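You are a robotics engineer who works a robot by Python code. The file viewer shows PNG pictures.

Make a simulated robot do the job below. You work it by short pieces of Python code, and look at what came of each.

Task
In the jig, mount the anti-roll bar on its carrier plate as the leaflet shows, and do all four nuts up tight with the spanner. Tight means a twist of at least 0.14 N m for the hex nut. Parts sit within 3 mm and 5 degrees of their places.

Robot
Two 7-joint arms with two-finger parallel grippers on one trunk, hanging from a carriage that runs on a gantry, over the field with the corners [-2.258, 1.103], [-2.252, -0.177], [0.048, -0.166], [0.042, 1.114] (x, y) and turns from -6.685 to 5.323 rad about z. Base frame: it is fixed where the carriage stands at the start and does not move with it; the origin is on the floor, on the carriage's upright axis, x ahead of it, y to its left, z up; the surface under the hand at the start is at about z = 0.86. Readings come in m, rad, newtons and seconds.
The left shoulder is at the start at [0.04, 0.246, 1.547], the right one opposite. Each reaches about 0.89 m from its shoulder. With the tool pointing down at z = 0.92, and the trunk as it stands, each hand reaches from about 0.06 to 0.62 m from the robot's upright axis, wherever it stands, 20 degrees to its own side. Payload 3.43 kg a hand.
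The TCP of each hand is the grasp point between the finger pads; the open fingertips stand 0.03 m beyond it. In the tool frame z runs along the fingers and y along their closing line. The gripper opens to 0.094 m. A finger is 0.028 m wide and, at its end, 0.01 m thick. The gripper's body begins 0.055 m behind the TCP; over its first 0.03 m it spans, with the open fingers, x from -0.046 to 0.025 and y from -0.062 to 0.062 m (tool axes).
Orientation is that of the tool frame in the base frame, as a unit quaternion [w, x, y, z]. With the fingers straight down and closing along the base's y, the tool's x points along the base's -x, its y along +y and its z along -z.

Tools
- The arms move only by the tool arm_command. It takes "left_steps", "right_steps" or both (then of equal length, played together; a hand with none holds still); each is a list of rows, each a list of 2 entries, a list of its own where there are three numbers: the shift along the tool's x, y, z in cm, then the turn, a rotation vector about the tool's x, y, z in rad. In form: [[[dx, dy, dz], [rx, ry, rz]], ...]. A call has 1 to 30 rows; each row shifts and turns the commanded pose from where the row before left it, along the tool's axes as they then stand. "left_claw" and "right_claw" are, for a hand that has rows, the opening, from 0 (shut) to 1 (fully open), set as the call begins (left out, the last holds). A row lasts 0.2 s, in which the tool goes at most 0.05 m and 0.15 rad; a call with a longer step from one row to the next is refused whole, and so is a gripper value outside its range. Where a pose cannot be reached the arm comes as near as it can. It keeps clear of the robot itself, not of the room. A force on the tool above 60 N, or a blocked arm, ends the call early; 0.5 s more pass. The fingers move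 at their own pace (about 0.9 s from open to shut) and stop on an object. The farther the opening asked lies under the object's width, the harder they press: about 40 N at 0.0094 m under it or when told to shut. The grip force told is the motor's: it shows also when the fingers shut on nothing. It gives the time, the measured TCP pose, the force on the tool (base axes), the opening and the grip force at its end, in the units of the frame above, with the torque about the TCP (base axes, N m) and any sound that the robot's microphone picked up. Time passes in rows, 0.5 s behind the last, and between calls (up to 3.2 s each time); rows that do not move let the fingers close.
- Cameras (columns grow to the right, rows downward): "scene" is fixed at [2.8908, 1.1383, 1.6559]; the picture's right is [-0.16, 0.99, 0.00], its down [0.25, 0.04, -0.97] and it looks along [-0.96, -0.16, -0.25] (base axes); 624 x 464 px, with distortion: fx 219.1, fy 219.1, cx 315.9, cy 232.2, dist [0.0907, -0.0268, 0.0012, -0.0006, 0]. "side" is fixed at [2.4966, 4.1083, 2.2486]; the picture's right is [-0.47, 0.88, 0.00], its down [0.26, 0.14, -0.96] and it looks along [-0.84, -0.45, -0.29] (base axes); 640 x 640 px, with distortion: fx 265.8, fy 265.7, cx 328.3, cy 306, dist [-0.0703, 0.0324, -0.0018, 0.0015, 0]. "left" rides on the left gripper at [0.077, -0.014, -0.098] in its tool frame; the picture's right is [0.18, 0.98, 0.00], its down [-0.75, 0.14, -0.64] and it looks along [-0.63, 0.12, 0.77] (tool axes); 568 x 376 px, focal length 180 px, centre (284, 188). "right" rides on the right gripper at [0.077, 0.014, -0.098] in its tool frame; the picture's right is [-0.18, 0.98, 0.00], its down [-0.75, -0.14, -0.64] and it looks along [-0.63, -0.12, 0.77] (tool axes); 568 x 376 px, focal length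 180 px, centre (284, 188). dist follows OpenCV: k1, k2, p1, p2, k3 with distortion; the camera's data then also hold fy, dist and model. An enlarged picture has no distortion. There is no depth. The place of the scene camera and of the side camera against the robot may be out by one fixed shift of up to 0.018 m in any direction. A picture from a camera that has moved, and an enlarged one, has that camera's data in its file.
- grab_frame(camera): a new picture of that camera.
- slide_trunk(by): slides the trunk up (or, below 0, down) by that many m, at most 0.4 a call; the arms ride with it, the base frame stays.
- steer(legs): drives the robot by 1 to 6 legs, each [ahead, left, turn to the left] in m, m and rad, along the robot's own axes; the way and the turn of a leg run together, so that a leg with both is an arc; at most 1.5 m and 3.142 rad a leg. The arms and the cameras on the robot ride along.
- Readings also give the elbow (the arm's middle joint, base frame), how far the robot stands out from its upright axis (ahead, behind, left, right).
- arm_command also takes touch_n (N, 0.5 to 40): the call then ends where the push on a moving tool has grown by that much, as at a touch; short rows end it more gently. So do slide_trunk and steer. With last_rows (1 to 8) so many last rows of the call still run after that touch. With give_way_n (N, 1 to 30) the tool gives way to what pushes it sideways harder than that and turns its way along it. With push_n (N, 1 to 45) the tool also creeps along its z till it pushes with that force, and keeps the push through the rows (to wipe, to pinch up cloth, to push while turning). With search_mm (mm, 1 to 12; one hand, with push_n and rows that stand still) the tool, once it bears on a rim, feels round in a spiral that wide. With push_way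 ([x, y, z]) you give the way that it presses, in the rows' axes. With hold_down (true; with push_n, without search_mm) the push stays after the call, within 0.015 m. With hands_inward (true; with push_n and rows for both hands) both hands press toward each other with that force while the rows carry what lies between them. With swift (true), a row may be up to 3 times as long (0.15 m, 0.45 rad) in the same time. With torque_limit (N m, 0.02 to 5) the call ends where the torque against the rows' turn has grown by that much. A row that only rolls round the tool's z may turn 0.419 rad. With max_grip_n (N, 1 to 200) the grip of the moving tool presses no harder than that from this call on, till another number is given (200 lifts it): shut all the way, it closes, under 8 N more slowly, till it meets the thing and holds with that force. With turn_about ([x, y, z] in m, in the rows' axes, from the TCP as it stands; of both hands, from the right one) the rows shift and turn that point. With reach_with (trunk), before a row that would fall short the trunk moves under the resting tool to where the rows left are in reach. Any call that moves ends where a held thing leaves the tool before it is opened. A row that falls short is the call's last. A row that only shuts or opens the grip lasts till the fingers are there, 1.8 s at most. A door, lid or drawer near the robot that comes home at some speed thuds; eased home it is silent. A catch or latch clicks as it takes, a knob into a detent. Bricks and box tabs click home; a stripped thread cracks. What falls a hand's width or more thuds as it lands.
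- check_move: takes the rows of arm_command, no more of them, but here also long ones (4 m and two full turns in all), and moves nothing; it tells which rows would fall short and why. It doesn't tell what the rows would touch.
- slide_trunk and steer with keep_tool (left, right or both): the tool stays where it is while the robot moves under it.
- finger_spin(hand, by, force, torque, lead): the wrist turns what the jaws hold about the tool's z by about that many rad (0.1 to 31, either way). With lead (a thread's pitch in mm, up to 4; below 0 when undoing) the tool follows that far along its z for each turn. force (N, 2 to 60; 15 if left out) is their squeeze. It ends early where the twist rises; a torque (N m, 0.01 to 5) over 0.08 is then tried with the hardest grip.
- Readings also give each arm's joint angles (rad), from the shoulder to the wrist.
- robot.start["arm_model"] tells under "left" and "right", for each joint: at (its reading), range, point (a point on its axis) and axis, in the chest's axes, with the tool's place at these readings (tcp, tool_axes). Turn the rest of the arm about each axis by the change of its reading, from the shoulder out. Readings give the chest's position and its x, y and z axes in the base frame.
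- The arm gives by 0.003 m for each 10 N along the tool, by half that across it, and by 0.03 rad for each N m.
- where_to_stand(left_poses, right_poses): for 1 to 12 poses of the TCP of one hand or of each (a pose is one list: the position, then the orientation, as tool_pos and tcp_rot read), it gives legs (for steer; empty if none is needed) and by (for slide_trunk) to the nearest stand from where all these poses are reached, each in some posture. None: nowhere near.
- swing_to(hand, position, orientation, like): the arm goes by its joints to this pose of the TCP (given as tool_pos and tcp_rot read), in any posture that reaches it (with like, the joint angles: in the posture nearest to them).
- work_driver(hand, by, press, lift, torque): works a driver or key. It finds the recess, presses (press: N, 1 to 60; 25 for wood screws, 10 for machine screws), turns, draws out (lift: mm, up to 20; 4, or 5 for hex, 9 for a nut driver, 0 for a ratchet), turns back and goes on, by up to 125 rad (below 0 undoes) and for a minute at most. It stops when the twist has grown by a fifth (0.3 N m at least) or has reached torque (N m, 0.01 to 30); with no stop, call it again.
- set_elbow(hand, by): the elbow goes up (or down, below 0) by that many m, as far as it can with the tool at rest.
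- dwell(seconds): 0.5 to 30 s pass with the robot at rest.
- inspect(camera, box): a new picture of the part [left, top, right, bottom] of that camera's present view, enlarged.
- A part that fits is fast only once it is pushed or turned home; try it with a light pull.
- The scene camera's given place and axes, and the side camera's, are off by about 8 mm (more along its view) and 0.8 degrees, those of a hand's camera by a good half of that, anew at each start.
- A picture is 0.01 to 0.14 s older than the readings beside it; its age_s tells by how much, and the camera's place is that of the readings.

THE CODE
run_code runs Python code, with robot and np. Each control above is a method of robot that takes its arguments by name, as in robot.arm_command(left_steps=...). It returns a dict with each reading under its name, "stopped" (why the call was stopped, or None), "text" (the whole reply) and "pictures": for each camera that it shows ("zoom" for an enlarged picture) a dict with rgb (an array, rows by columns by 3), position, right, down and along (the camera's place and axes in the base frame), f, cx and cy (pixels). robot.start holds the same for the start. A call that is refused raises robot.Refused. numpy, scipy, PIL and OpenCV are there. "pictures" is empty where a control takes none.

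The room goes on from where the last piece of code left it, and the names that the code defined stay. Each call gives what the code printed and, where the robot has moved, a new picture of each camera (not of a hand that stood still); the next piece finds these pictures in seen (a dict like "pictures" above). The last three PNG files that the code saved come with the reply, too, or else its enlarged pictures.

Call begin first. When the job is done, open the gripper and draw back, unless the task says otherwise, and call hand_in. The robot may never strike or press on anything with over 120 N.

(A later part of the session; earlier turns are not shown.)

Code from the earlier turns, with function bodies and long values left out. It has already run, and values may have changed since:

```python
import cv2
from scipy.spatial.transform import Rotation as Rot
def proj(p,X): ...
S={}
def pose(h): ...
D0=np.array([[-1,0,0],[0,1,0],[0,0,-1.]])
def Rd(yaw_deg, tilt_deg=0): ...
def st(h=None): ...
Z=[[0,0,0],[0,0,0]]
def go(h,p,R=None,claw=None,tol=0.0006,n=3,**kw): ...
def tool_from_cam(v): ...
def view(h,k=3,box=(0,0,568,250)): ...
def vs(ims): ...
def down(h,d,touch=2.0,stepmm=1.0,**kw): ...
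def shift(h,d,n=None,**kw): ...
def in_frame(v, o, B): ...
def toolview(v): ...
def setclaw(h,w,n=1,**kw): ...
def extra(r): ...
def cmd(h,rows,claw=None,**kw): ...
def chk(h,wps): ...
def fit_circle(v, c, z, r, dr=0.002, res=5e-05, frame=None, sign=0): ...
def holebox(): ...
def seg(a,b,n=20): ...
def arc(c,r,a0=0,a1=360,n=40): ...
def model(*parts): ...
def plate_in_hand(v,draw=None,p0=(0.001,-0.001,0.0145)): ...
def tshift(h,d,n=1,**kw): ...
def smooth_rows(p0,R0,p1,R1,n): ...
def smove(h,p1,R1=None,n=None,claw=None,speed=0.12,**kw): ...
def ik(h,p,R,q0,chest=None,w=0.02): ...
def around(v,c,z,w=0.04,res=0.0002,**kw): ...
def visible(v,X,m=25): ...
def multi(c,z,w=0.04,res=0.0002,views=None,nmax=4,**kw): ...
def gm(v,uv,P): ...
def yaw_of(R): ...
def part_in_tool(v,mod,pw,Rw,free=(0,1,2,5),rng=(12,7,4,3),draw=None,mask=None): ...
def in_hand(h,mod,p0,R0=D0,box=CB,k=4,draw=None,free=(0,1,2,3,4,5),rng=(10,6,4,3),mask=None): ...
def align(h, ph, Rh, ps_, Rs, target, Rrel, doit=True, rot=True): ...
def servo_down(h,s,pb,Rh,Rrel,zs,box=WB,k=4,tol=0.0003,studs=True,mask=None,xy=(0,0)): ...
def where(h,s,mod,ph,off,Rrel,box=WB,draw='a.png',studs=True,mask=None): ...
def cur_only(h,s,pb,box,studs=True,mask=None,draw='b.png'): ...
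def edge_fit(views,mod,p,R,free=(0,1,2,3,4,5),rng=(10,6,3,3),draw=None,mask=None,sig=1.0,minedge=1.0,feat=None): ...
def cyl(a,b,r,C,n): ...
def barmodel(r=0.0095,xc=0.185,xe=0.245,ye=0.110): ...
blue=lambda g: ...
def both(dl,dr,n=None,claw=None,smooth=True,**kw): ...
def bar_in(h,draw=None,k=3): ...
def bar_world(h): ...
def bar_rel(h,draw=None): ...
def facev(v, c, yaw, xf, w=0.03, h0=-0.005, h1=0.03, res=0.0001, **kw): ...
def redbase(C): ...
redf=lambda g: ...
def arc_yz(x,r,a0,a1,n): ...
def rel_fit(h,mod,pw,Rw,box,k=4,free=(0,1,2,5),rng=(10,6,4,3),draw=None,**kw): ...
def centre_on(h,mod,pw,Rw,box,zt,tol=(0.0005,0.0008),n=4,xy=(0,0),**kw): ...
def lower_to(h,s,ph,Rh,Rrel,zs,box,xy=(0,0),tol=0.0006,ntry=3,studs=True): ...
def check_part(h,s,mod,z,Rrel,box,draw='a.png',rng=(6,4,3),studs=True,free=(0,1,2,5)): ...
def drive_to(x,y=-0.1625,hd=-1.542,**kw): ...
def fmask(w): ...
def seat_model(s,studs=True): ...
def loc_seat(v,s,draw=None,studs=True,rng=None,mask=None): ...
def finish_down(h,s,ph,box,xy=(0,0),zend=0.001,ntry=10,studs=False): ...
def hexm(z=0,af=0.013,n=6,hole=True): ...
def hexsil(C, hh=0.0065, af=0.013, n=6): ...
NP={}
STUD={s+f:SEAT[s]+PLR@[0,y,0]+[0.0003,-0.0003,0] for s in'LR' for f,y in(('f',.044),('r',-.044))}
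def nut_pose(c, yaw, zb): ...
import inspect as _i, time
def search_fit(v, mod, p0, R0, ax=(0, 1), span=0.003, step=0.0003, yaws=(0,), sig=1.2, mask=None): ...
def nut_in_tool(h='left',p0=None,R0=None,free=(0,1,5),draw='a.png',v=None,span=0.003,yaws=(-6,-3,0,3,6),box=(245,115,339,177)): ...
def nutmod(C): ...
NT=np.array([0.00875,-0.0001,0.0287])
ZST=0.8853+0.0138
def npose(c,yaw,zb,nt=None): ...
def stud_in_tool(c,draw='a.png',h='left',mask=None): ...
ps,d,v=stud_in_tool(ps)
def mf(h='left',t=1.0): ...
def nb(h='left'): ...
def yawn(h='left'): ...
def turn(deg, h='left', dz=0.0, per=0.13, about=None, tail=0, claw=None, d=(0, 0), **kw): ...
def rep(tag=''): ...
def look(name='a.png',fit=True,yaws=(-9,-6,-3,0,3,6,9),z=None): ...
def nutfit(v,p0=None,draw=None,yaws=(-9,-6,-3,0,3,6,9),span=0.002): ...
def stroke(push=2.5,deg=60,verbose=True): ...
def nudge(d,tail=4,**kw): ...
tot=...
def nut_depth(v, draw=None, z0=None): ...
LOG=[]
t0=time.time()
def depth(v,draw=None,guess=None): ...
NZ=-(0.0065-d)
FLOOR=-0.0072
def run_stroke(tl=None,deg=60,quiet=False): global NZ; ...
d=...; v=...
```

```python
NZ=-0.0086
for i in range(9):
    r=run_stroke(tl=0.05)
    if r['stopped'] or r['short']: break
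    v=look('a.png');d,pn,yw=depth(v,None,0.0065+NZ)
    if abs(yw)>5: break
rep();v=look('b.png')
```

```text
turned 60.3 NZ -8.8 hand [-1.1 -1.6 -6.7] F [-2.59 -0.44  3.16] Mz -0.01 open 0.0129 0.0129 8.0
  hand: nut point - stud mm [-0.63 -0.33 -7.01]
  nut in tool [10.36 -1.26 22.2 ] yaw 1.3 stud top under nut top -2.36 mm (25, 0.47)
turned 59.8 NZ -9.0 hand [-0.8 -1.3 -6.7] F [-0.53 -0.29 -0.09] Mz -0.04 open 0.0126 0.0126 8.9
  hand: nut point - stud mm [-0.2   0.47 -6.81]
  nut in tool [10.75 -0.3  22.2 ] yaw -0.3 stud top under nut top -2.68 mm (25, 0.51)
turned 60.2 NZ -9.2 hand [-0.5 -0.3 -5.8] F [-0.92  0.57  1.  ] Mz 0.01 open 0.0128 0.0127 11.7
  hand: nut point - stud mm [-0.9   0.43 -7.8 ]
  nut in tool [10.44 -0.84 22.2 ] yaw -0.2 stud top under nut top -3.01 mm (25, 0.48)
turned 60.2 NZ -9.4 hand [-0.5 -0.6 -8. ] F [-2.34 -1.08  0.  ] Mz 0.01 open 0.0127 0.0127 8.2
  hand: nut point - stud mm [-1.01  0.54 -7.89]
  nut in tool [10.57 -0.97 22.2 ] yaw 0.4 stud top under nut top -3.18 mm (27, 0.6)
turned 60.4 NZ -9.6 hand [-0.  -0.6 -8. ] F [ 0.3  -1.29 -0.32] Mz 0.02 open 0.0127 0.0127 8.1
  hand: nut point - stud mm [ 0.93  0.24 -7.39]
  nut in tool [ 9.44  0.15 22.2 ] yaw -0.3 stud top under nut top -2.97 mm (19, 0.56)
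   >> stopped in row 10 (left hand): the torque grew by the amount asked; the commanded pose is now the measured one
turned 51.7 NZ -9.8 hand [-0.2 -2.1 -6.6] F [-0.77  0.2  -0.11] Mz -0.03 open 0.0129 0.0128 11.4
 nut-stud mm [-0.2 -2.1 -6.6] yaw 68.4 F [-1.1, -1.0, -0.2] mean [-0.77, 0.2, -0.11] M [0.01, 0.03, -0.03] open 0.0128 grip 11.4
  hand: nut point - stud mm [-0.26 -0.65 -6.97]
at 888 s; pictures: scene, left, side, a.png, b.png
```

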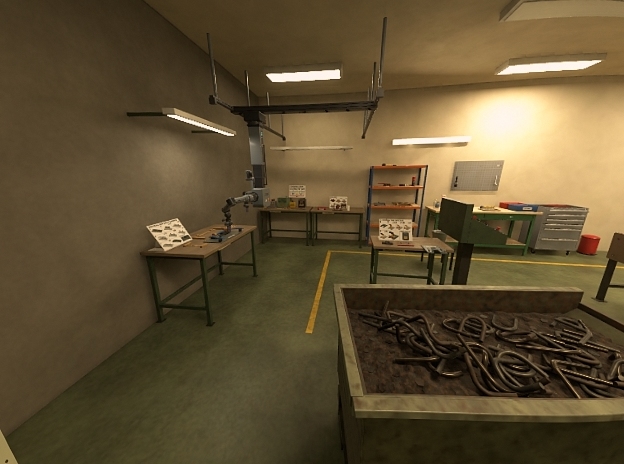

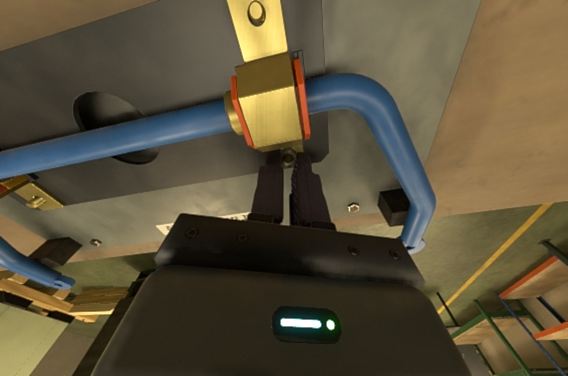

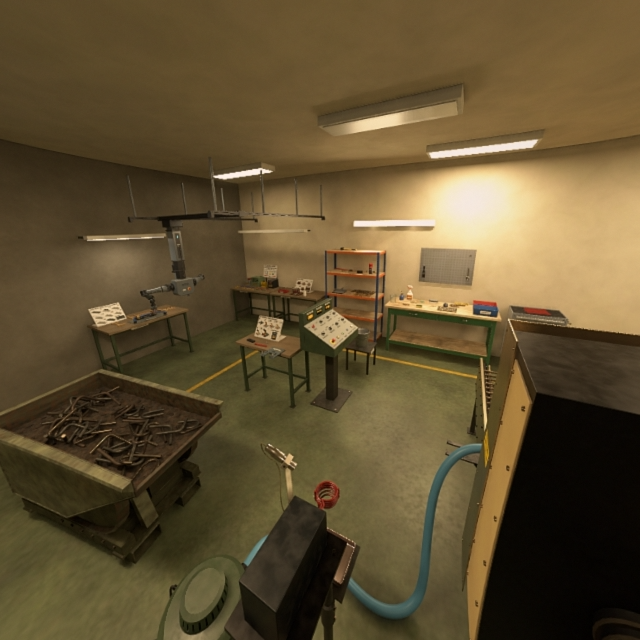

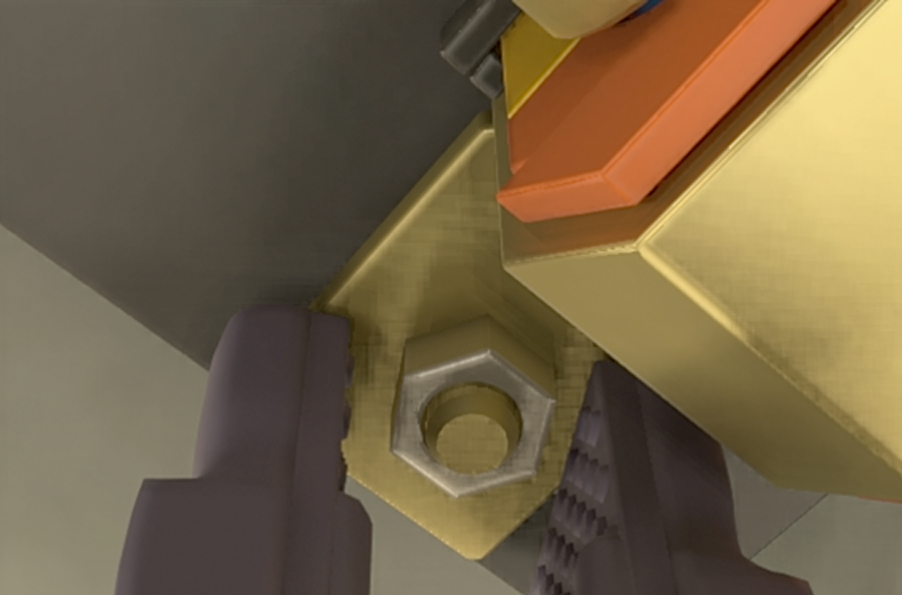

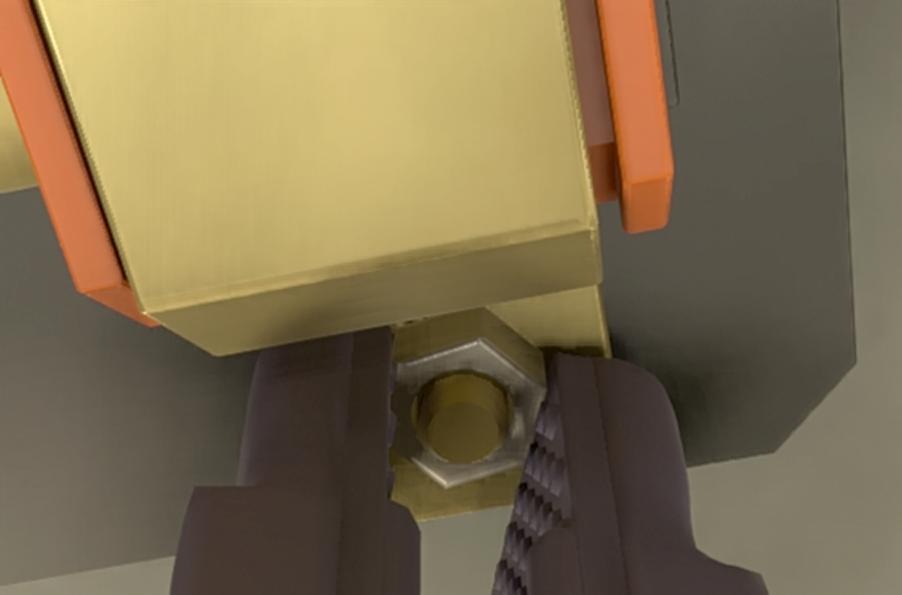

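```python
cmd('left',[Z],claw=0.020/0.094)
v=look('b.png');d,pn,yw=depth(v,None,-0.0033)
NUTS={'Rf':dict(c=ps.copy(),yaw=yawn()-yw)};print(NUTS)
r=down('left',-0.012,touch=4,stepmm=2);r=shift('left',[0,0,0.10],n=5)
c3=NP['n3'][0]
p,R=nut_pose(c3,-179.6,0.8686)
p0,R0=pose('left')
print(chk('left',[(p+[0,0,0.12],R),(p+[0,0,0.03],R),(p,R)])[:400])
r=smove('left',p+[0,0,0.12],R,claw=0.026/0.094,speed=0.15)
r=go('left',p+[0,0,0.022],R,n=1);st('left')
v=view('left',k=6,box=(240,105,334,167))
sc,pp,RR=search_fit(v,nutmod,c3,NP['n3'][1],span=0.002,yaws=(-4,-2,0,2,4))
pp,RR,q=edge_fit(v,nutmod,pp,RR,free=(0,1,5),rng=(3,3,2),draw='a.png');print(pp,yaw_of(RR),q)
```

```text
hand: nut point - stud mm [-0.23 -0.91 -6.82]
  nut in tool [10.31 -0.76 22.2 ] yaw 0.2 stud top under nut top -2.53 mm (15, 0.27)
{'Rf': {'c': array([ 0.1712, -0.486 ,  0.8991]), 'yaw': np.float64(68.2364114794347)}}
every row is in reach
left p [-0.221  -0.6369  0.9177] yaw -179.43 z [-0.     0.002 -1.   ] F [0.3, 0.0, 0.1] M [-0.02, 0.01, 0.0] open 0.0254 grip 0.1
  t 897.7 stopped None
[-0.2122 -0.637   0.875 ] -0.4240182665196049 (67, 0.61)
at 898 s; pictures: scene, left, side, b.png, a.png
```

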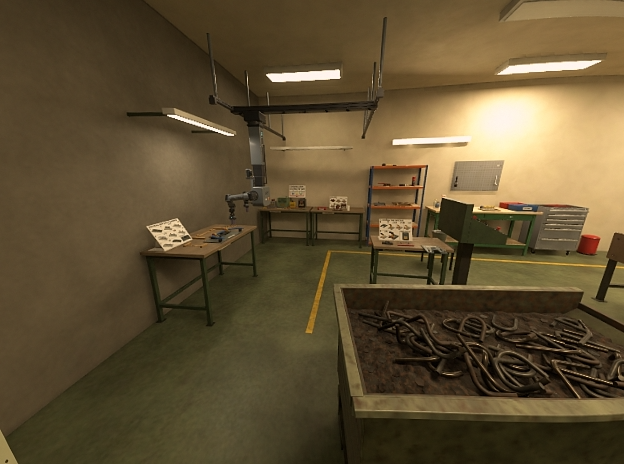

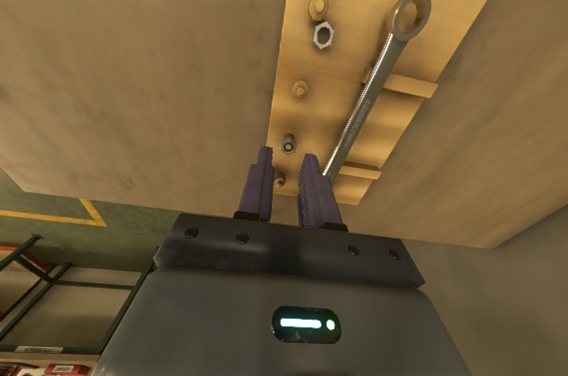

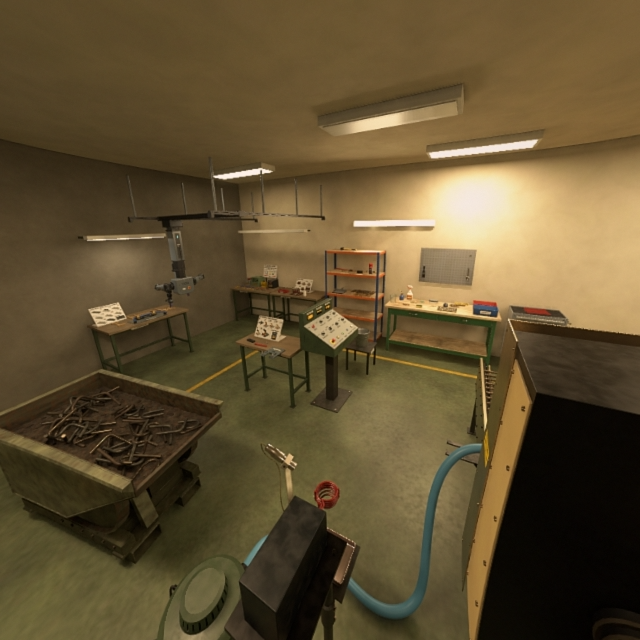

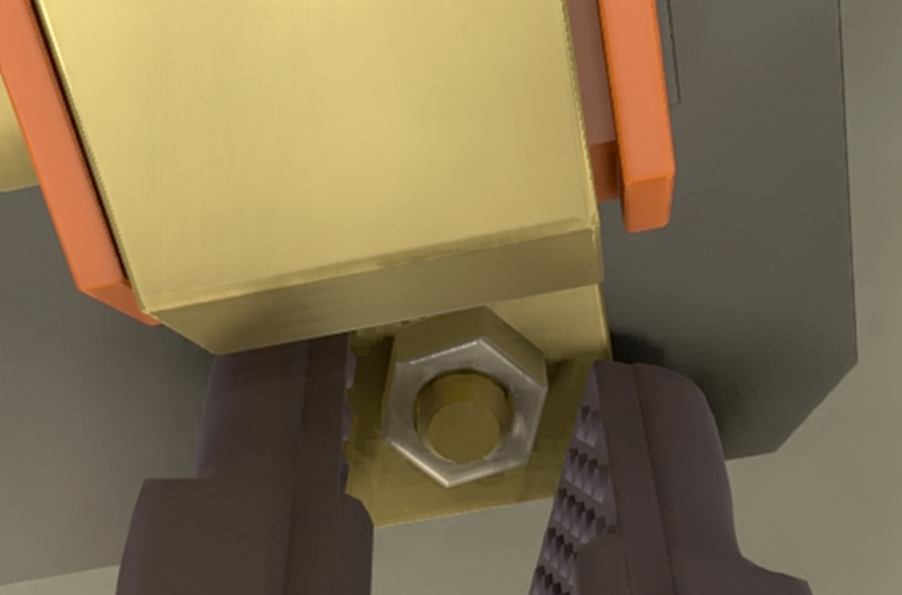

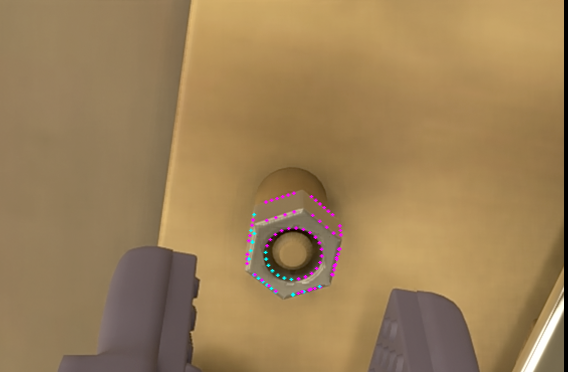

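```python
def pick_nut(c,yaw,zb,centre_tol=0.0008):
    R=Rd(yaw);p=np.array([c[0],c[1],zb])-R@np.array([0.0090,-0.0002,0.0287])
    r=go('left',p+[0,0,0.010],R,n=1)
    r=go('left',p,R,touch_n=3,n=1);st('left')
    if r['stopped']: return None
    for i in range(4):
        v=view('left',k=6,box=(245,115,339,177));tp,tR=tool_from_cam(v);z=(tR.T@(np.array([c[0],c[1],zb+0.0065])-tp))[2]
        pn,Rn,v=nut_in_tool(p0=[0.009,0,z],v=v,draw='b.png')
        e=pn-[0.009,-0.0002,0.0222]
        if abs(e[1])<centre_tol and abs(e[0])<0.001 and abs(e[2])<0.0009: break
        tshift('left',e)
    else: return None
    r=setclaw('left',0.0,n=3,max_grip_n=15);st('left')
    return pn
pn=pick_nut(pp,-179.9,0.8686)
if pn is not None and 0.012<S['left_opening']<0.0135:
    r=down('left',-0.012,touch=4,stepmm=1.5);r=shift('left',[0,0,0.06],n=4);st('left')
    pn,Rn,v=nut_in_tool(p0=pn,span=0.0015,yaws=(0,))
```

```text
left p [-0.2223 -0.6386  0.8976] yaw -179.89 z [ 0.002  0.002 -1.   ] F [0.8, -0.3, -0.3] M [0.02, 0.01, 0.01] open 0.0254 grip 0.0
  t 900.6 stopped None
nut in tool mm [ 9.4112 -1.0982 22.2369] rot [ 0.      0.     -0.6124] (63, 0.42) score 2.79
nut in tool mm [ 9.269   1.0187 21.3084] rot [ 0.      0.     -0.4308] (70, 0.48) score 2.84
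nut in tool mm [ 9.9941 -0.3679 22.6905] rot [ 0.      0.     -0.8618] (59, 0.4) score 2.77
left p [-0.222  -0.6378  0.8968] yaw -179.77 z [-0.008 -0.    -1.   ] F [-0.2, -0.5, 0.0] M [-0.01, -0.01, -0.04] open 0.0129 grip 12.1
  t 903.6 stopped None
left p [-0.2222 -0.638   0.9698] yaw -179.77 z [-0.008 -0.    -1.   ] F [-0.4, 0.0, 0.5] M [0.0, 0.03, -0.01] open 0.0129 grip 12.3
  t 906.9 stopped None
nut in tool mm [ 8.7819 -0.1338 22.6905] rot [0.     0.     0.5657] (56, 0.61) score 2.76
at 907 s; pictures: scene, left, side, b.png, a.png
```

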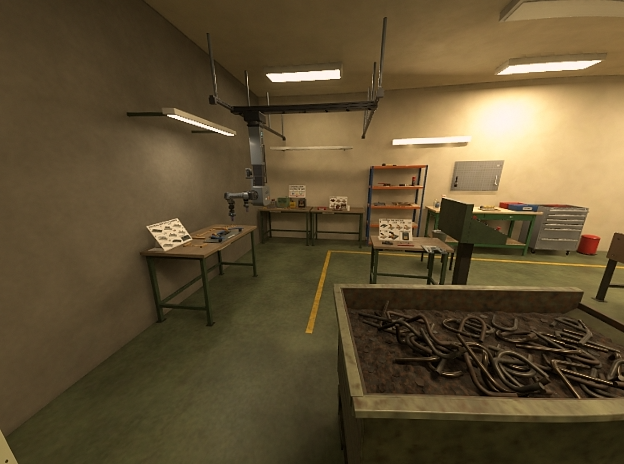

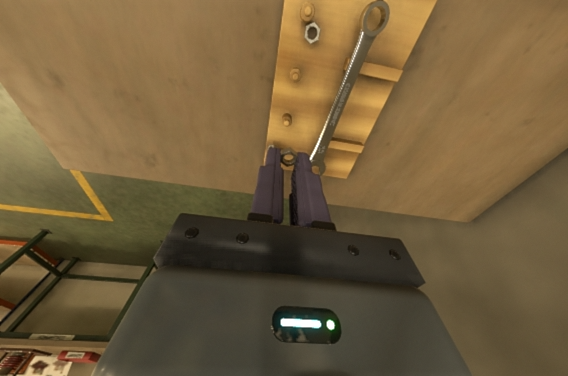

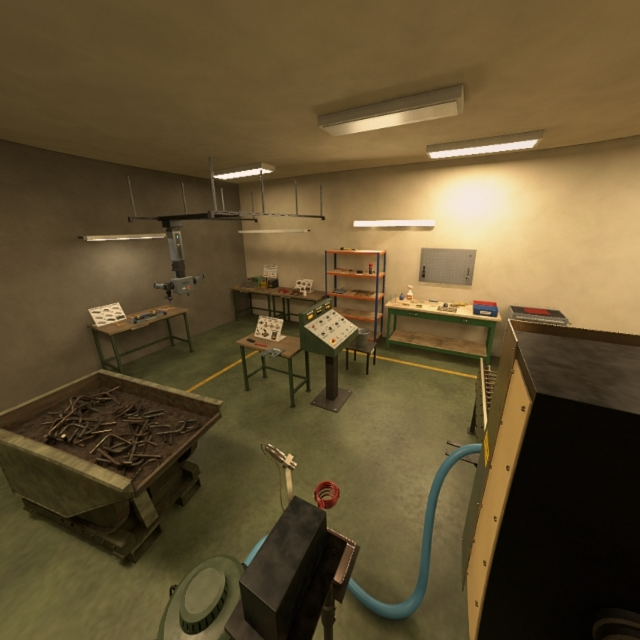

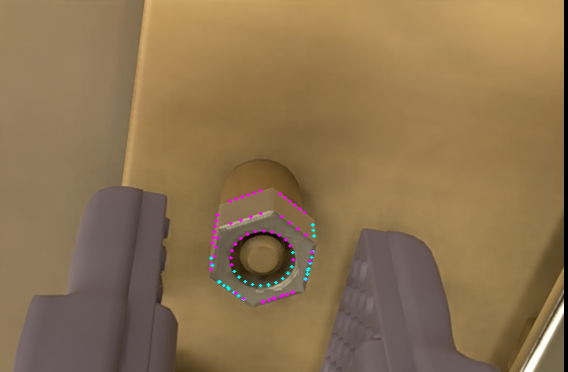

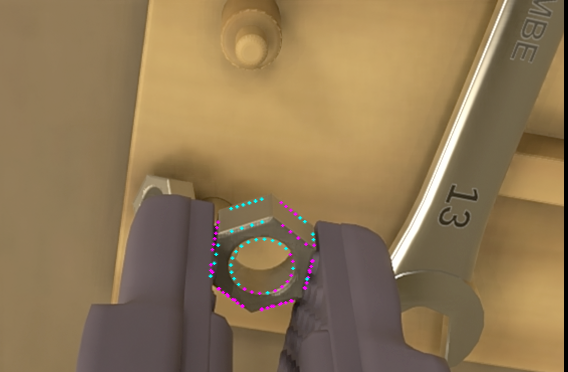

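```python
NT=np.array([0.0087,-0.0001,0.029])
def approach(name,yaw):
    global ps
    c=STUD[name];p,R=npose(c,yaw,ZST+0.020)
    r=smove('left',p+[0,0,0.07],R,speed=0.15)
    if r['short'] or r['stopped']: return False
    r=smove('left',p+[0,0,0.005],R);r=go('left',p,R,n=1);st('left')
    ps,d,v=stud_in_tool(c,'b.png')
    p,R=npose(ps,yaw,ZST+0.016);r=go('left',p,R,n=1)
    ps2,d,v=stud_in_tool(ps,'a.png');ps=(ps+ps2)/2
    return d
p0,R0=pose('left');r=smove('left',p0+[0,0,0.06],R0)
drive_to(0.035);st()
c=STUD['Lf'];p,R=npose(c,-225,ZST+0.022)
print(chk('left',[(p+[0,0,0.07],R),(p,R),npose(c,-210,ZST),npose(c,-270,ZST),npose(c,-330,ZST-0.01)])[:400])
d=approach('Lf',-215)
```

```text
robot at [0.0247, -0.158, -1.545]
left p [ 0.0154 -0.6387  1.0299] yaw -179.66 z [-0.008 -0.    -1.   ] F [-0.2, 0.5, -0.9] M [-0.01, 0.03, -0.02] open 0.0129 grip 12.8
right p [-0.3119 -0.5589  1.0594] yaw -50.31 z [-0.0018  0.0009 -1.    ] F [-0.6, -0.6, -0.4] M [-0.02, -0.04, 0.0] open 0.0139 grip 0.1
  t 910.2 stopped None
every row is in reach
left p [ 0.4208 -0.4792  0.946 ] yaw 145.09 z [-0.0025 -0.0013 -1.    ] F [0.0, 0.2, -0.3] M [-0.01, 0.03, -0.05] open 0.0129 grip 12.0
  t 918.7 stopped None
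stud [ 0.4311 -0.4846  0.8991] (22, 0.31) in tool mm [11.2124 -1.5821 46.8706] nut minus stud mm [-2.8777  0.2425 17.8753]
stud [ 0.4311 -0.4852  0.8991] (16, 0.32) in tool mm [ 8.8371 -0.4129 43.5336] nut minus stud mm [-0.4115 -0.1826 14.5306]
at 921 s; pictures: scene, right, left, side, b.png, a.png
```

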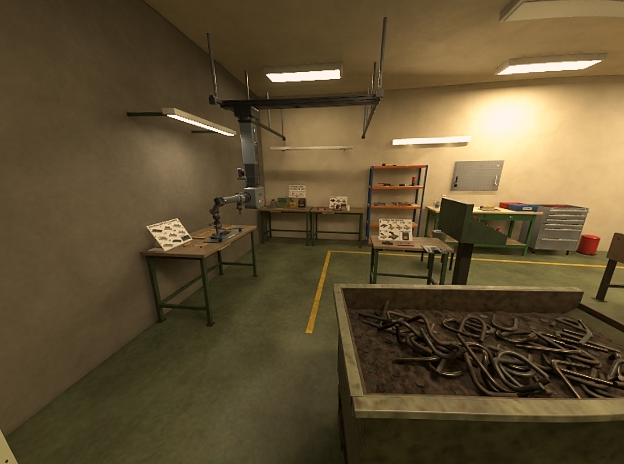

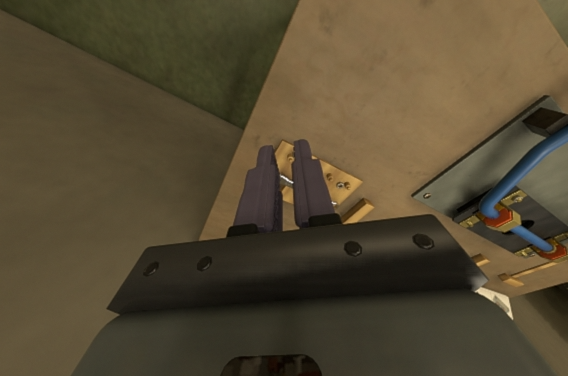

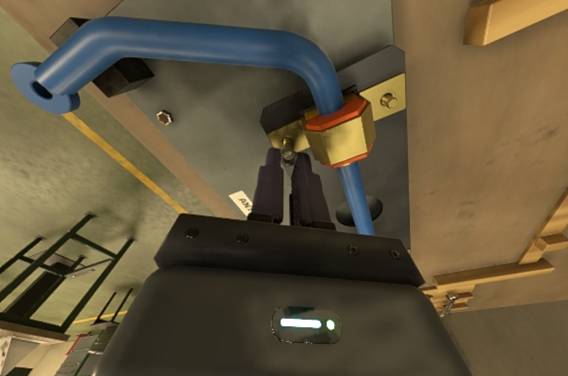

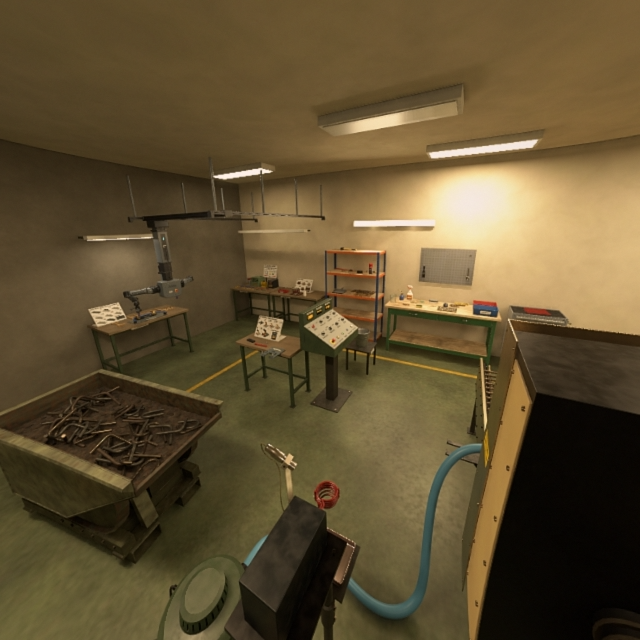

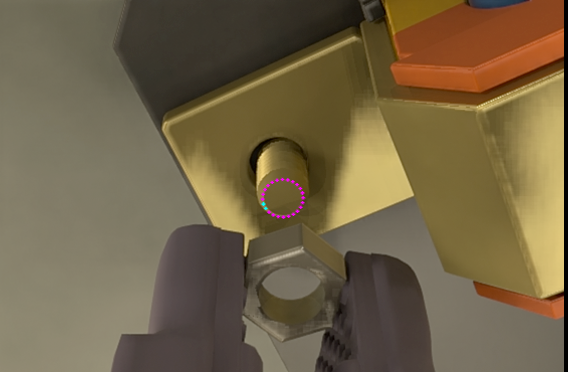

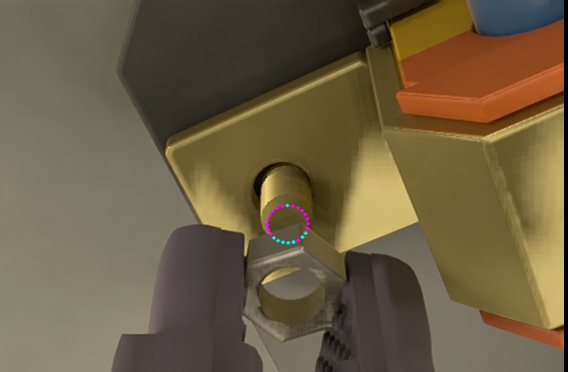

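```python
def seat_nut(d):
    r=shift('left',[-d[0],-d[1],-(d[2]-0.003)],n=4);rep('above')
    r=down('left',0.008,touch=2,stepmm=0.5);rep('touch')
    v=look('a.png');tp,tR=tool_from_cam(v);return (tp+tR@NT-ps),r
e,r=seat_nut(d)
if e[2]<-0.0015:
    r=turn(((yawn()-60+180)%360)-180,push_n=2.5,tail=2);rep('turn');v=look('b.png')
```

```text
above nut-stud mm [0.  0.7 4.5] yaw 145.0 F [0.3, 0.7, 0.1] mean [0.18, 0.06, 0.14] M [-0.01, 0.02, 0.01] open 0.0129 grip 12.3
   >> stopped in row 16 (left hand): the force on the tool changed by as much as was asked; the commanded pose now lies on the row's line, as far along as the tool got
touch nut-stud mm [-0.8  0.5 -2.5] yaw 145.0 F [-0.9, -0.2, -0.6] mean [0.18, 0.06, 0.14] M [0.01, 0.02, -0.02] open 0.0129 grip 12.1
  hand: nut point - stud mm [-1.07  0.46 -2.73]
turn nut-stud mm [-0.6  0.6 -6.2] yaw 59.9 F [1.4, 1.4, 2.8] mean [1.71, 1.47, 2.85] M [-0.01, -0.07, 0.0] open 0.0129 grip 12.4
  hand: nut point - stud mm [-0.57  0.57 -5.44]
at 929 s; pictures: scene, left, side, a.png, b.png
```

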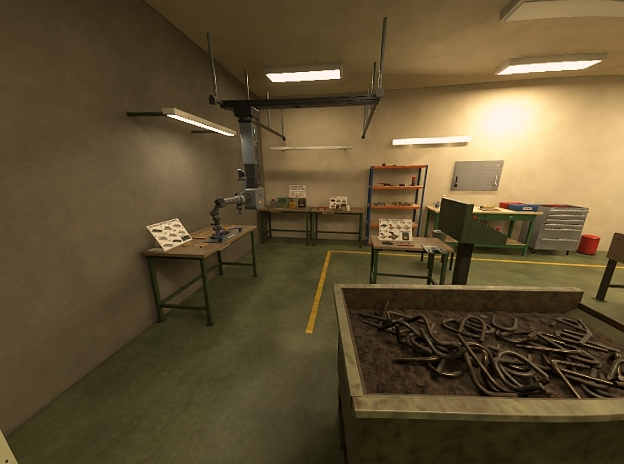

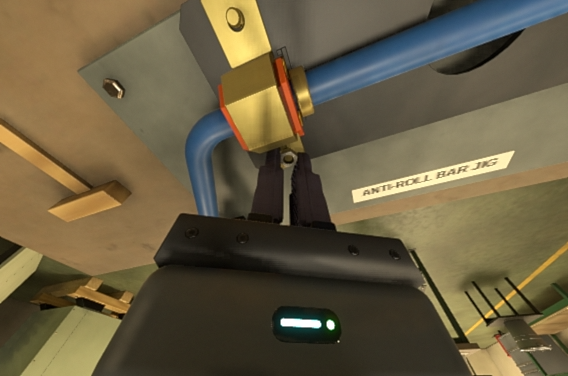

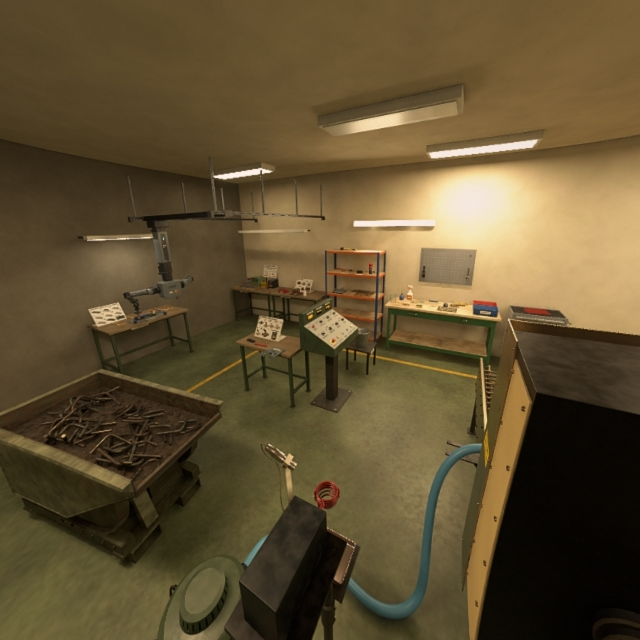

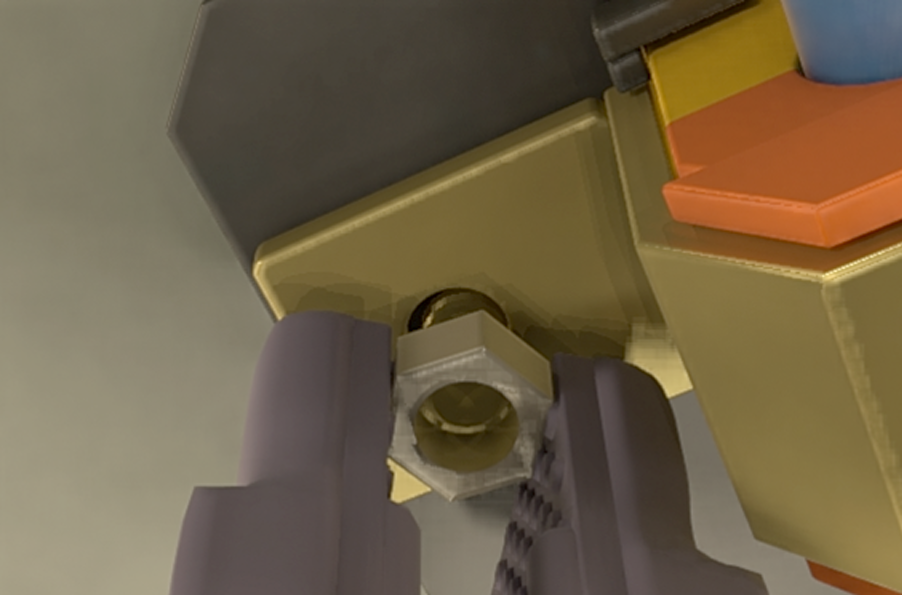

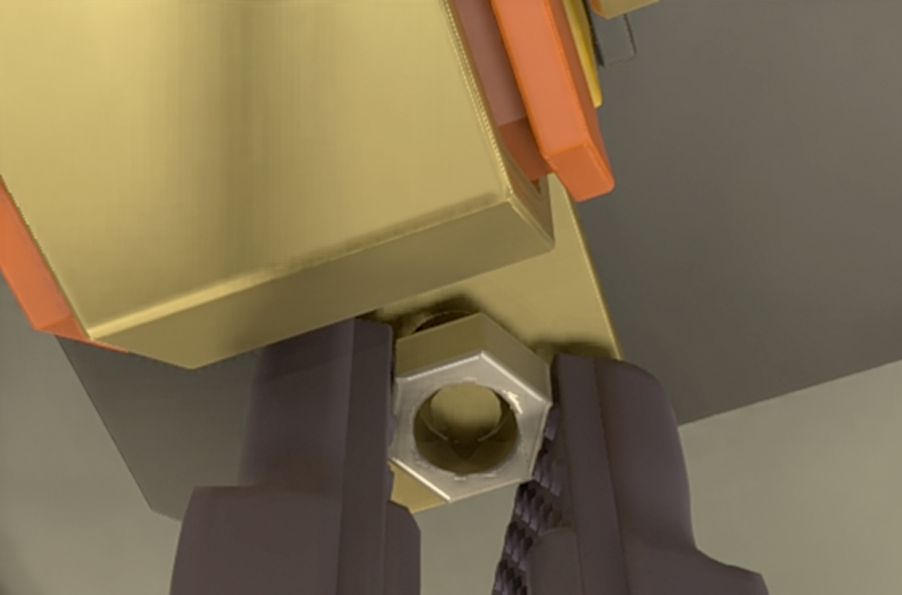

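```python
def pull_test(nmax=4):
    tot=0;z0=nb()[2]
    F=np.array(S['left_mean force'])
    for i in range(nmax):
        r=nudge([0.0001*F[0] if i==0 else 0,0.0001*F[1] if i==0 else 0,0.0007]);tot+=0.0007;rep(' pull')
        if S['left_mean force'][2]<-1.5:
            r=nudge([0,0,-0.0008]);rep(' ease');return True
    return False
ok=pull_test();print(ok)
v=look('a.png');d,pn,yw=depth(v,'b.png',0.003)
```

```text
pull nut-stud mm [-0.6  0.5 -6.1] yaw 60.1 F [2.7, 0.3, -0.7] mean [1.93, 0.48, -0.08] M [0.03, -0.05, -0.03] open 0.0129 grip 12.1
 pull nut-stud mm [-0.6  0.6 -6.1] yaw 60.2 F [2.6, -0.7, -4.3] mean [2.58, -0.51, -3.47] M [0.06, -0.12, 0.05] open 0.0129 grip 12.2
 ease nut-stud mm [-0.6  0.5 -6.1] yaw 60.2 F [0.6, 0.0, -0.2] mean [0.98, 0.09, -0.22] M [0.03, 0.0, -0.02] open 0.0129 grip 13.0
True
  hand: nut point - stud mm [-0.64  0.59 -5.69]
  nut in tool [ 8.69 -0.05 22.5 ] yaw 0.3 stud top under nut top 2.77 mm (18, 0.67)
at 932 s; pictures: scene, side, a.png, b.png
```

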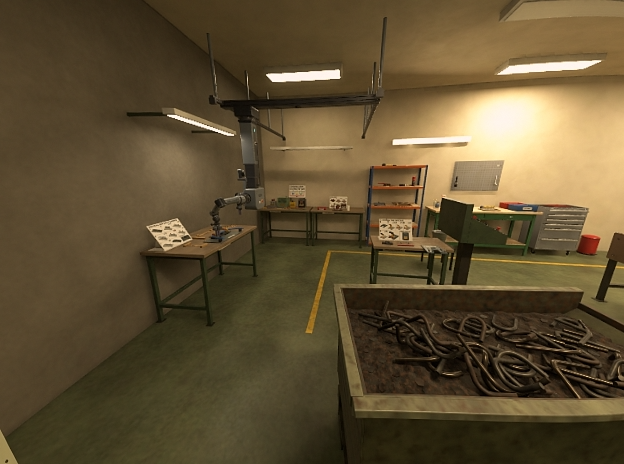

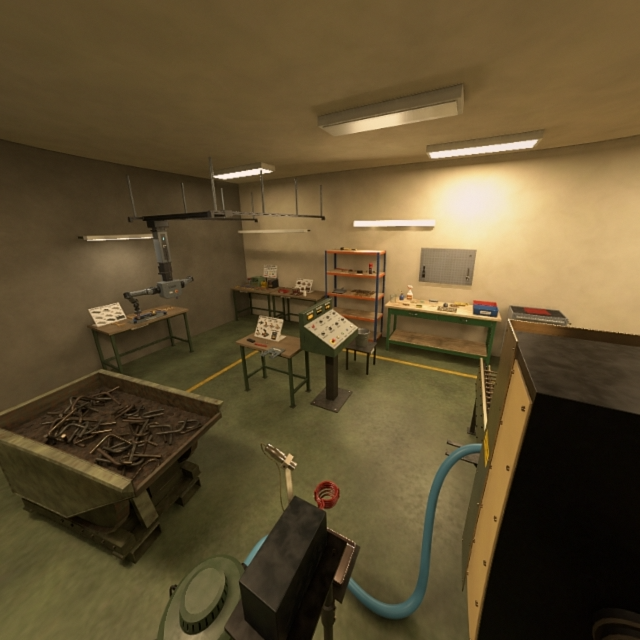

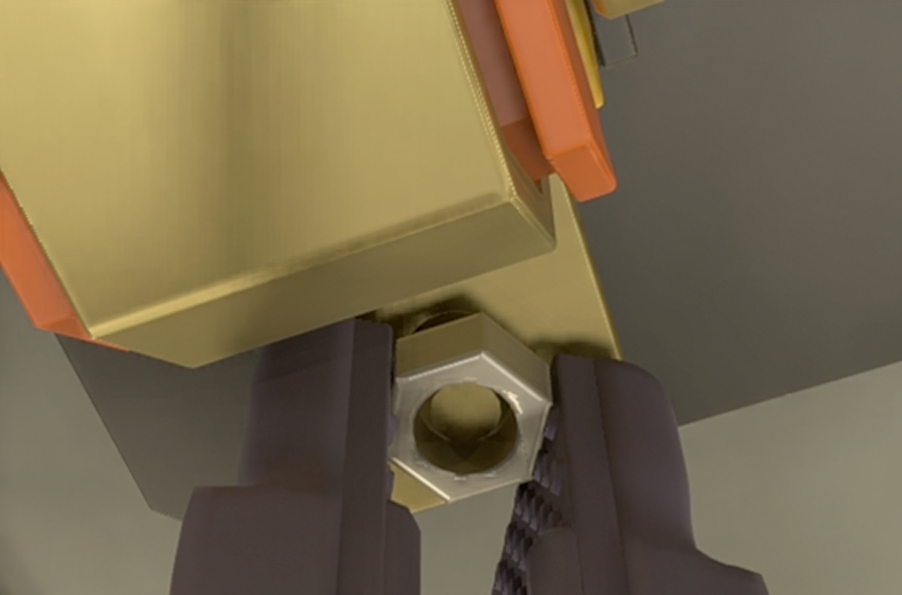

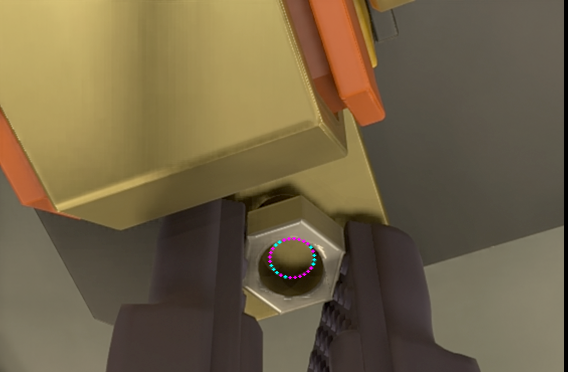

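```python
E0=np.array([-0.0004,0.0004])
def back(F,e,deg=60):
    cmd('left',[Z],claw=0.020/0.094);e=(e+nb()-ps)/2
    d=pose('left')[1].T@(np.array([F[0],F[1],0])*0.00005-0.12*np.array([e[0]-E0[0],e[1]-E0[1],0]))
    return turn(-deg,d=np.clip(d[:2],-0.0003,0.0003),dz=float(np.clip(0.4*(e[2]-max(NZ,FLOOR)),-0.0006,0.0008)))
def run_stroke(tl=None,deg=60,quiet=False):
    global NZ
    r=cmd('left',[Z],claw=0.0,max_grip_n=10);w=S['left_opening']
    kw={'torque_limit':tl} if tl else {}
    y0=yawn();r=turn(deg,dz=0.000208 if NZ>FLOOR else 0,tail=2,**kw);F=np.array(S['left_mean force']);M=np.array(S['left_moment'])
    done=((y0-yawn()+180)%360)-180;NZ-=0.00125*done/360;e=nb()-ps
    if not quiet: print('turned %.1f'%done,'NZ %.1f'%(NZ*1000),'hand',np.round(e*1000,1),'F',F,'Mz %.2f'%M[2],'open',w,S['left_opening'],S['left_grip_force'])
    if r['stopped'] or r['short']: return r
    r2=back(F,e,deg);r['short']=r2['short'];r['bad']=np.linalg.norm(F)>7 or not 0.012<w<0.0138
    return r
def rundown(nmax=40,until=-0.0087):
    global NZ
    for i in range(nmax):
        r=run_stroke()
        if r['stopped'] or r['short'] or r.get('bad'): print('ended early');return False
        if i%5==4 or NZ<until:
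            v=look('a.png');d,pn,yw=depth(v,None,0.0065+NZ)
            if abs(yw)>6 or abs(pn[1])>0.0018 or abs(pn[0]-0.0095)>0.0022: print('check the hand');return False
            NZ=0.5*NZ+0.5*(d-0.0065)
            if NZ<until+0.0001: return True
NZ=d-0.0065
back(np.array(S['left_mean force']),nb()-ps)
ok=rundown();print(ok,NZ)
```

```text
turned 60.2 NZ -3.9 hand [-0.3  0.6 -5. ] F [ 0.68  1.64 -0.28] Mz 0.00 open 0.0126 0.0126 8.3
turned 60.3 NZ -4.1 hand [ 0.1  0.2 -5.5] F [-1.15  0.98  1.51] Mz -0.04 open 0.0128 0.0128 7.3
turned 60.2 NZ -4.4 hand [-1.7 -0.  -4. ] F [-2.23 -1.55  0.42] Mz -0.02 open 0.0128 0.0128 8.3
turned 60.1 NZ -4.6 hand [-0.3  0.8 -4.5] F [-0.77 -0.42  0.63] Mz 0.02 open 0.0128 0.0127 11.4
turned 59.9 NZ -4.8 hand [-0.7  0.1 -3.6] F [-0.3  -1.25  0.03] Mz -0.04 open 0.0126 0.0126 8.1
  hand: nut point - stud mm [ 0.25  1.15 -4.69]
  nut in tool [ 9.28  0.2  22.5 ] yaw 0.7 stud top under nut top 1.55 mm (21, 0.66)
turned 59.3 NZ -5.1 hand [-0.2  0.4 -3.7] F [ 1.01 -0.9  -0.33] Mz 0.02 open 0.0128 0.0128 7.9
turned 60.4 NZ -5.3 hand [-0.8 -0.1 -2.9] F [-1.54 -2.48 -0.01] Mz 0.02 open 0.0127 0.0127 7.7
turned 60.2 NZ -5.5 hand [-0.8  0.1 -6.3] F [-0.74 -0.31  0.46] Mz -0.02 open 0.0126 0.0126 7.4
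turned 60.3 NZ -5.7 hand [-0.5  0.6 -6. ] F [-0.47 -1.13  0.39] Mz 0.01 open 0.0125 0.0125 7.7
turned 59.9 NZ -5.9 hand [-1.4 -0.2 -4.5] F [-2.08 -3.63 -0.04] Mz 0.02 open 0.0129 0.0129 7.8
  hand: nut point - stud mm [ 0.62  1.04 -4.71]
  nut in tool [ 9.81  0.83 22.5 ] yaw 0.2 stud top under nut top 0.68 mm (28, 0.5)
turned 59.7 NZ -6.1 hand [ 0.1  0.  -3.6] F [0.13 1.4  0.41] Mz -0.03 open 0.0125 0.0125 7.2
turned 60.5 NZ -6.3 hand [-0.7 -0.1 -6.9] F [-0.84 -1.34  2.49] Mz 0.03 open 0.0126 0.0126 8.1
turned 59.9 NZ -6.5 hand [-0.6  0.1 -5. ] F [-2.01  0.96  0.48] Mz 0.00 open 0.0127 0.0127 8.3
turned 60.0 NZ -6.7 hand [-0.7 -1.5 -6.5] F [-2.2  -2.25  0.13] Mz 0.06 open 0.0127 0.0129 7.9
turned 60.0 NZ -6.9 hand [-1.5  0.  -5.7] F [-0.08 -1.01  0.15] Mz -0.02 open 0.0125 0.0125 12.3
  hand: nut point - stud mm [-0.23  0.67 -5.29]
  nut in tool [ 9.96  0.53 22.5 ] yaw 0.8 stud top under nut top -0.30 mm (25, 0.5)
turned 59.8 NZ -7.1 hand [-1.4  0.9 -5.1] F [ 0.63 -0.08  0.34] Mz 0.01 open 0.0127 0.0127 8.0
turned 59.9 NZ -7.3 hand [-0.4 -0.2 -7.5] F [ 0.66 -2.89  0.39] Mz 0.01 open 0.0128 0.0128 8.5
turned 59.8 NZ -7.5 hand [-0.6 -1.3 -7.9] F [-1.59 -2.07  0.48] Mz 0.03 open 0.0128 0.0128 8.6
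turned 59.9 NZ -7.7 hand [-0.3 -0.2 -8.1] F [-0.58 -0.72  0.06] Mz -0.03 open 0.0126 0.0126 7.9
turned 60.2 NZ -7.9 hand [ 0.  -0.4 -6.7] F [-2.87 -1.22  0.63] Mz 0.02 open 0.0129 0.0129 8.5
  hand: nut point - stud mm [ 0.81 -0.08 -6.92]
  nut in tool [ 8.63  0.41 22.5 ] yaw 0.3 stud top under nut top -1.91 mm (19, 0.55)
turned 60.2 NZ -8.4 hand [-1.5 -1.1 -7.2] F [-1.56 -1.63  0.03] Mz -0.01 open 0.0126 0.0126 8.4
turned 59.9 NZ -8.6 hand [-0.3 -0.7 -8. ] F [ 1.69 -1.76  0.09] Mz 0.02 open 0.0127 0.0127 8.6
turned 60.4 NZ -8.8 hand [-1.1 -0.7 -7.3] F [-4.19 -0.98  2.44] Mz -0.06 open 0.0127 0.0127 8.0
  hand: nut point - stud mm [-0.28  1.12 -7.31]
  nut in tool [ 9.78  0.34 22.5 ] yaw 0.5 stud top under nut top -2.09 mm (25, 0.46)
True -0.00868356633927492
at 1086 s; pictures: scene, left, side, a.png
```

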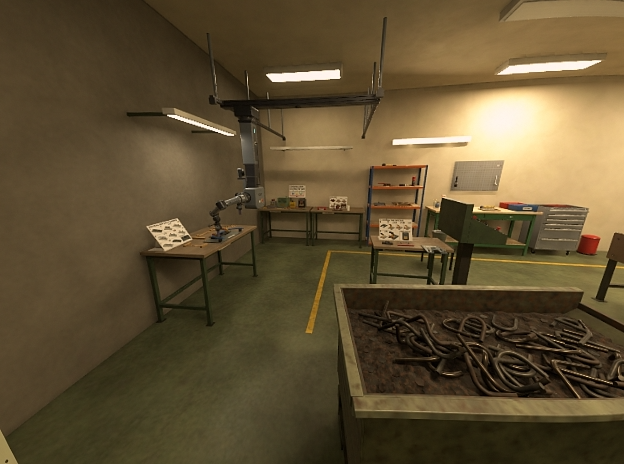

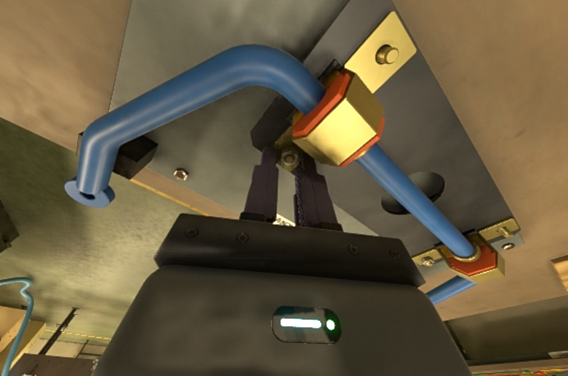

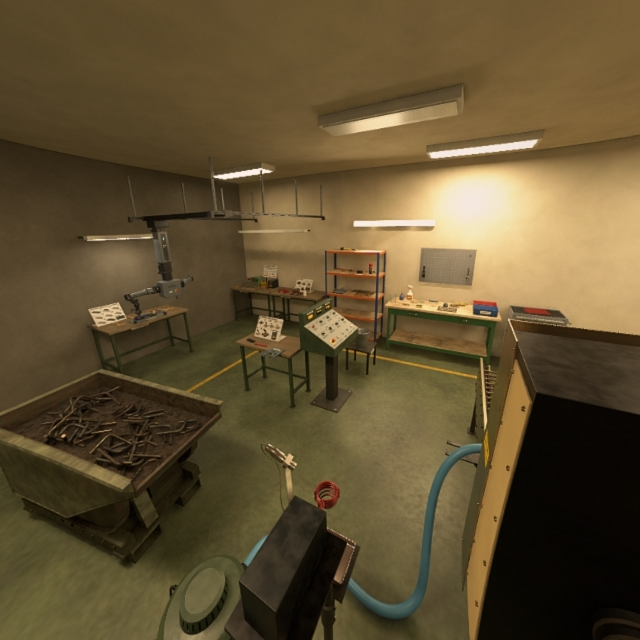

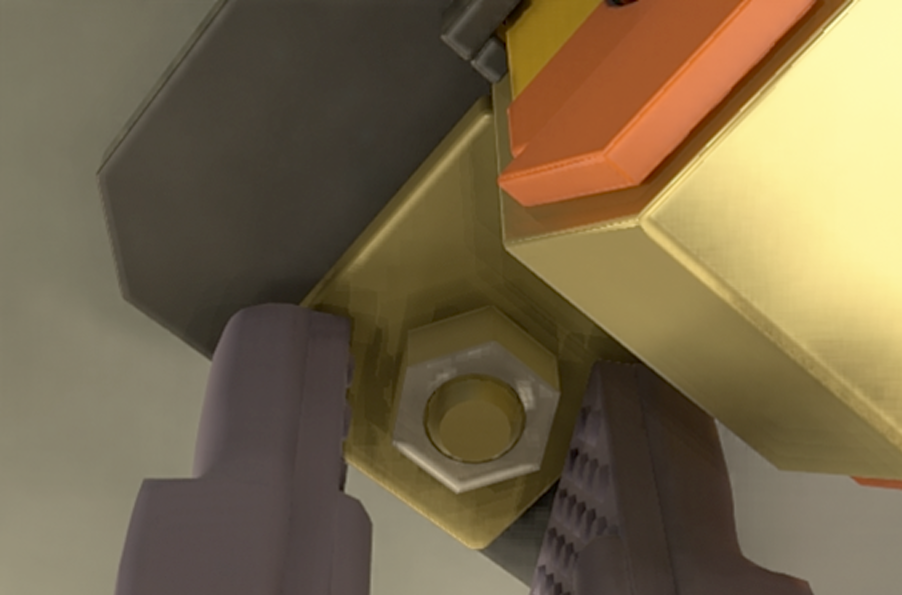

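```python
def finish(name,nmax=9):
    for i in range(nmax):
        r=run_stroke(tl=0.05)
        if r['stopped'] or r['short']: break
        v=look('a.png');d,pn,yw=depth(v,None,0.0065+NZ)
        if abs(yw)>5: break
    rep();cmd('left',[Z],claw=0.020/0.094)
    v=look('b.png');d,pn,yw=depth(v,None,0.0065+NZ)
    NUTS[name]=dict(c=ps.copy(),yaw=yawn()-yw,NZ=NZ);print(NUTS[name])
finish('Lf')
```

```text
turned 60.2 NZ -8.9 hand [-2.3  0.7 -6.4] F [-2.04 -1.54 -0.32] Mz -0.05 open 0.0129 0.0129 8.5
  hand: nut point - stud mm [ 0.51  0.17 -6.72]
  nut in tool [ 9.46  0.08 22.5 ] yaw -0.2 stud top under nut top -2.51 mm (26, 0.49)
turned 60.4 NZ -9.1 hand [-1.3 -0.7 -7.5] F [-1.85 -1.97 -0.15] Mz 0.02 open 0.0126 0.0126 7.9
  hand: nut point - stud mm [-0.11 -0.32 -6.89]
  nut in tool [ 8.95  0.26 22.5 ] yaw -0.2 stud top under nut top -2.62 mm (26, 0.43)
turned 60.5 NZ -9.3 hand [-0.8 -0.9 -6.9] F [-0.68 -2.43  0.55] Mz 0.00 open 0.0126 0.0126 8.0
  hand: nut point - stud mm [ 0.26  0.16 -7.43]
  nut in tool [ 9.95 -0.26 22.5 ] yaw 0.6 stud top under nut top -2.77 mm (27, 1.0)
turned 59.7 NZ -9.5 hand [-1.3  0.3 -7.7] F [-0.78 -0.88 -0.14] Mz -0.04 open 0.0128 0.0128 9.0
  hand: nut point - stud mm [ 0.84  0.94 -7.54]
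  nut in tool [10.18  0.27 22.5 ] yaw 0.0 stud top under nut top -4.04 mm (17, 0.98)
turned 59.9 NZ -9.7 hand [ 0.8  0.7 -7.6] F [-0.59  0.66 -0.09] Mz -0.04 open 0.0128 0.0128 7.9
  hand: nut point - stud mm [ 1.42  1.01 -7.22]
  nut in tool [10.08  1.03 22.5 ] yaw -0.6 stud top under nut top -3.72 mm (13, 0.76)
   >> stopped in row 8 (left hand): the torque grew by the amount asked; the commanded pose is now the measured one
turned 41.7 NZ -9.9 hand [-0.5  0.4 -7.3] F [-0.72 -0.44 -0.15] Mz -0.04 open 0.0126 0.0126 7.8
 nut-stud mm [-0.5  0.4 -7.3] yaw 78.2 F [-0.5, 0.2, -0.3] mean [-0.72, -0.44, -0.15] M [-0.01, 0.01, -0.04] open 0.0126 grip 7.8
  hand: nut point - stud mm [-0.64  0.89 -7.65]
  nut in tool [10.46 -0.77 22.5 ] yaw 0.4 stud top under nut top -2.67 mm (18, 0.49)
{'c': array([ 0.4311, -0.4849,  0.8991]), 'yaw': np.float64(77.8158386418443), 'NZ': np.float64(-0.009872383575176143)}
at 1123 s; pictures: scene, left, side, a.png, b.png
```

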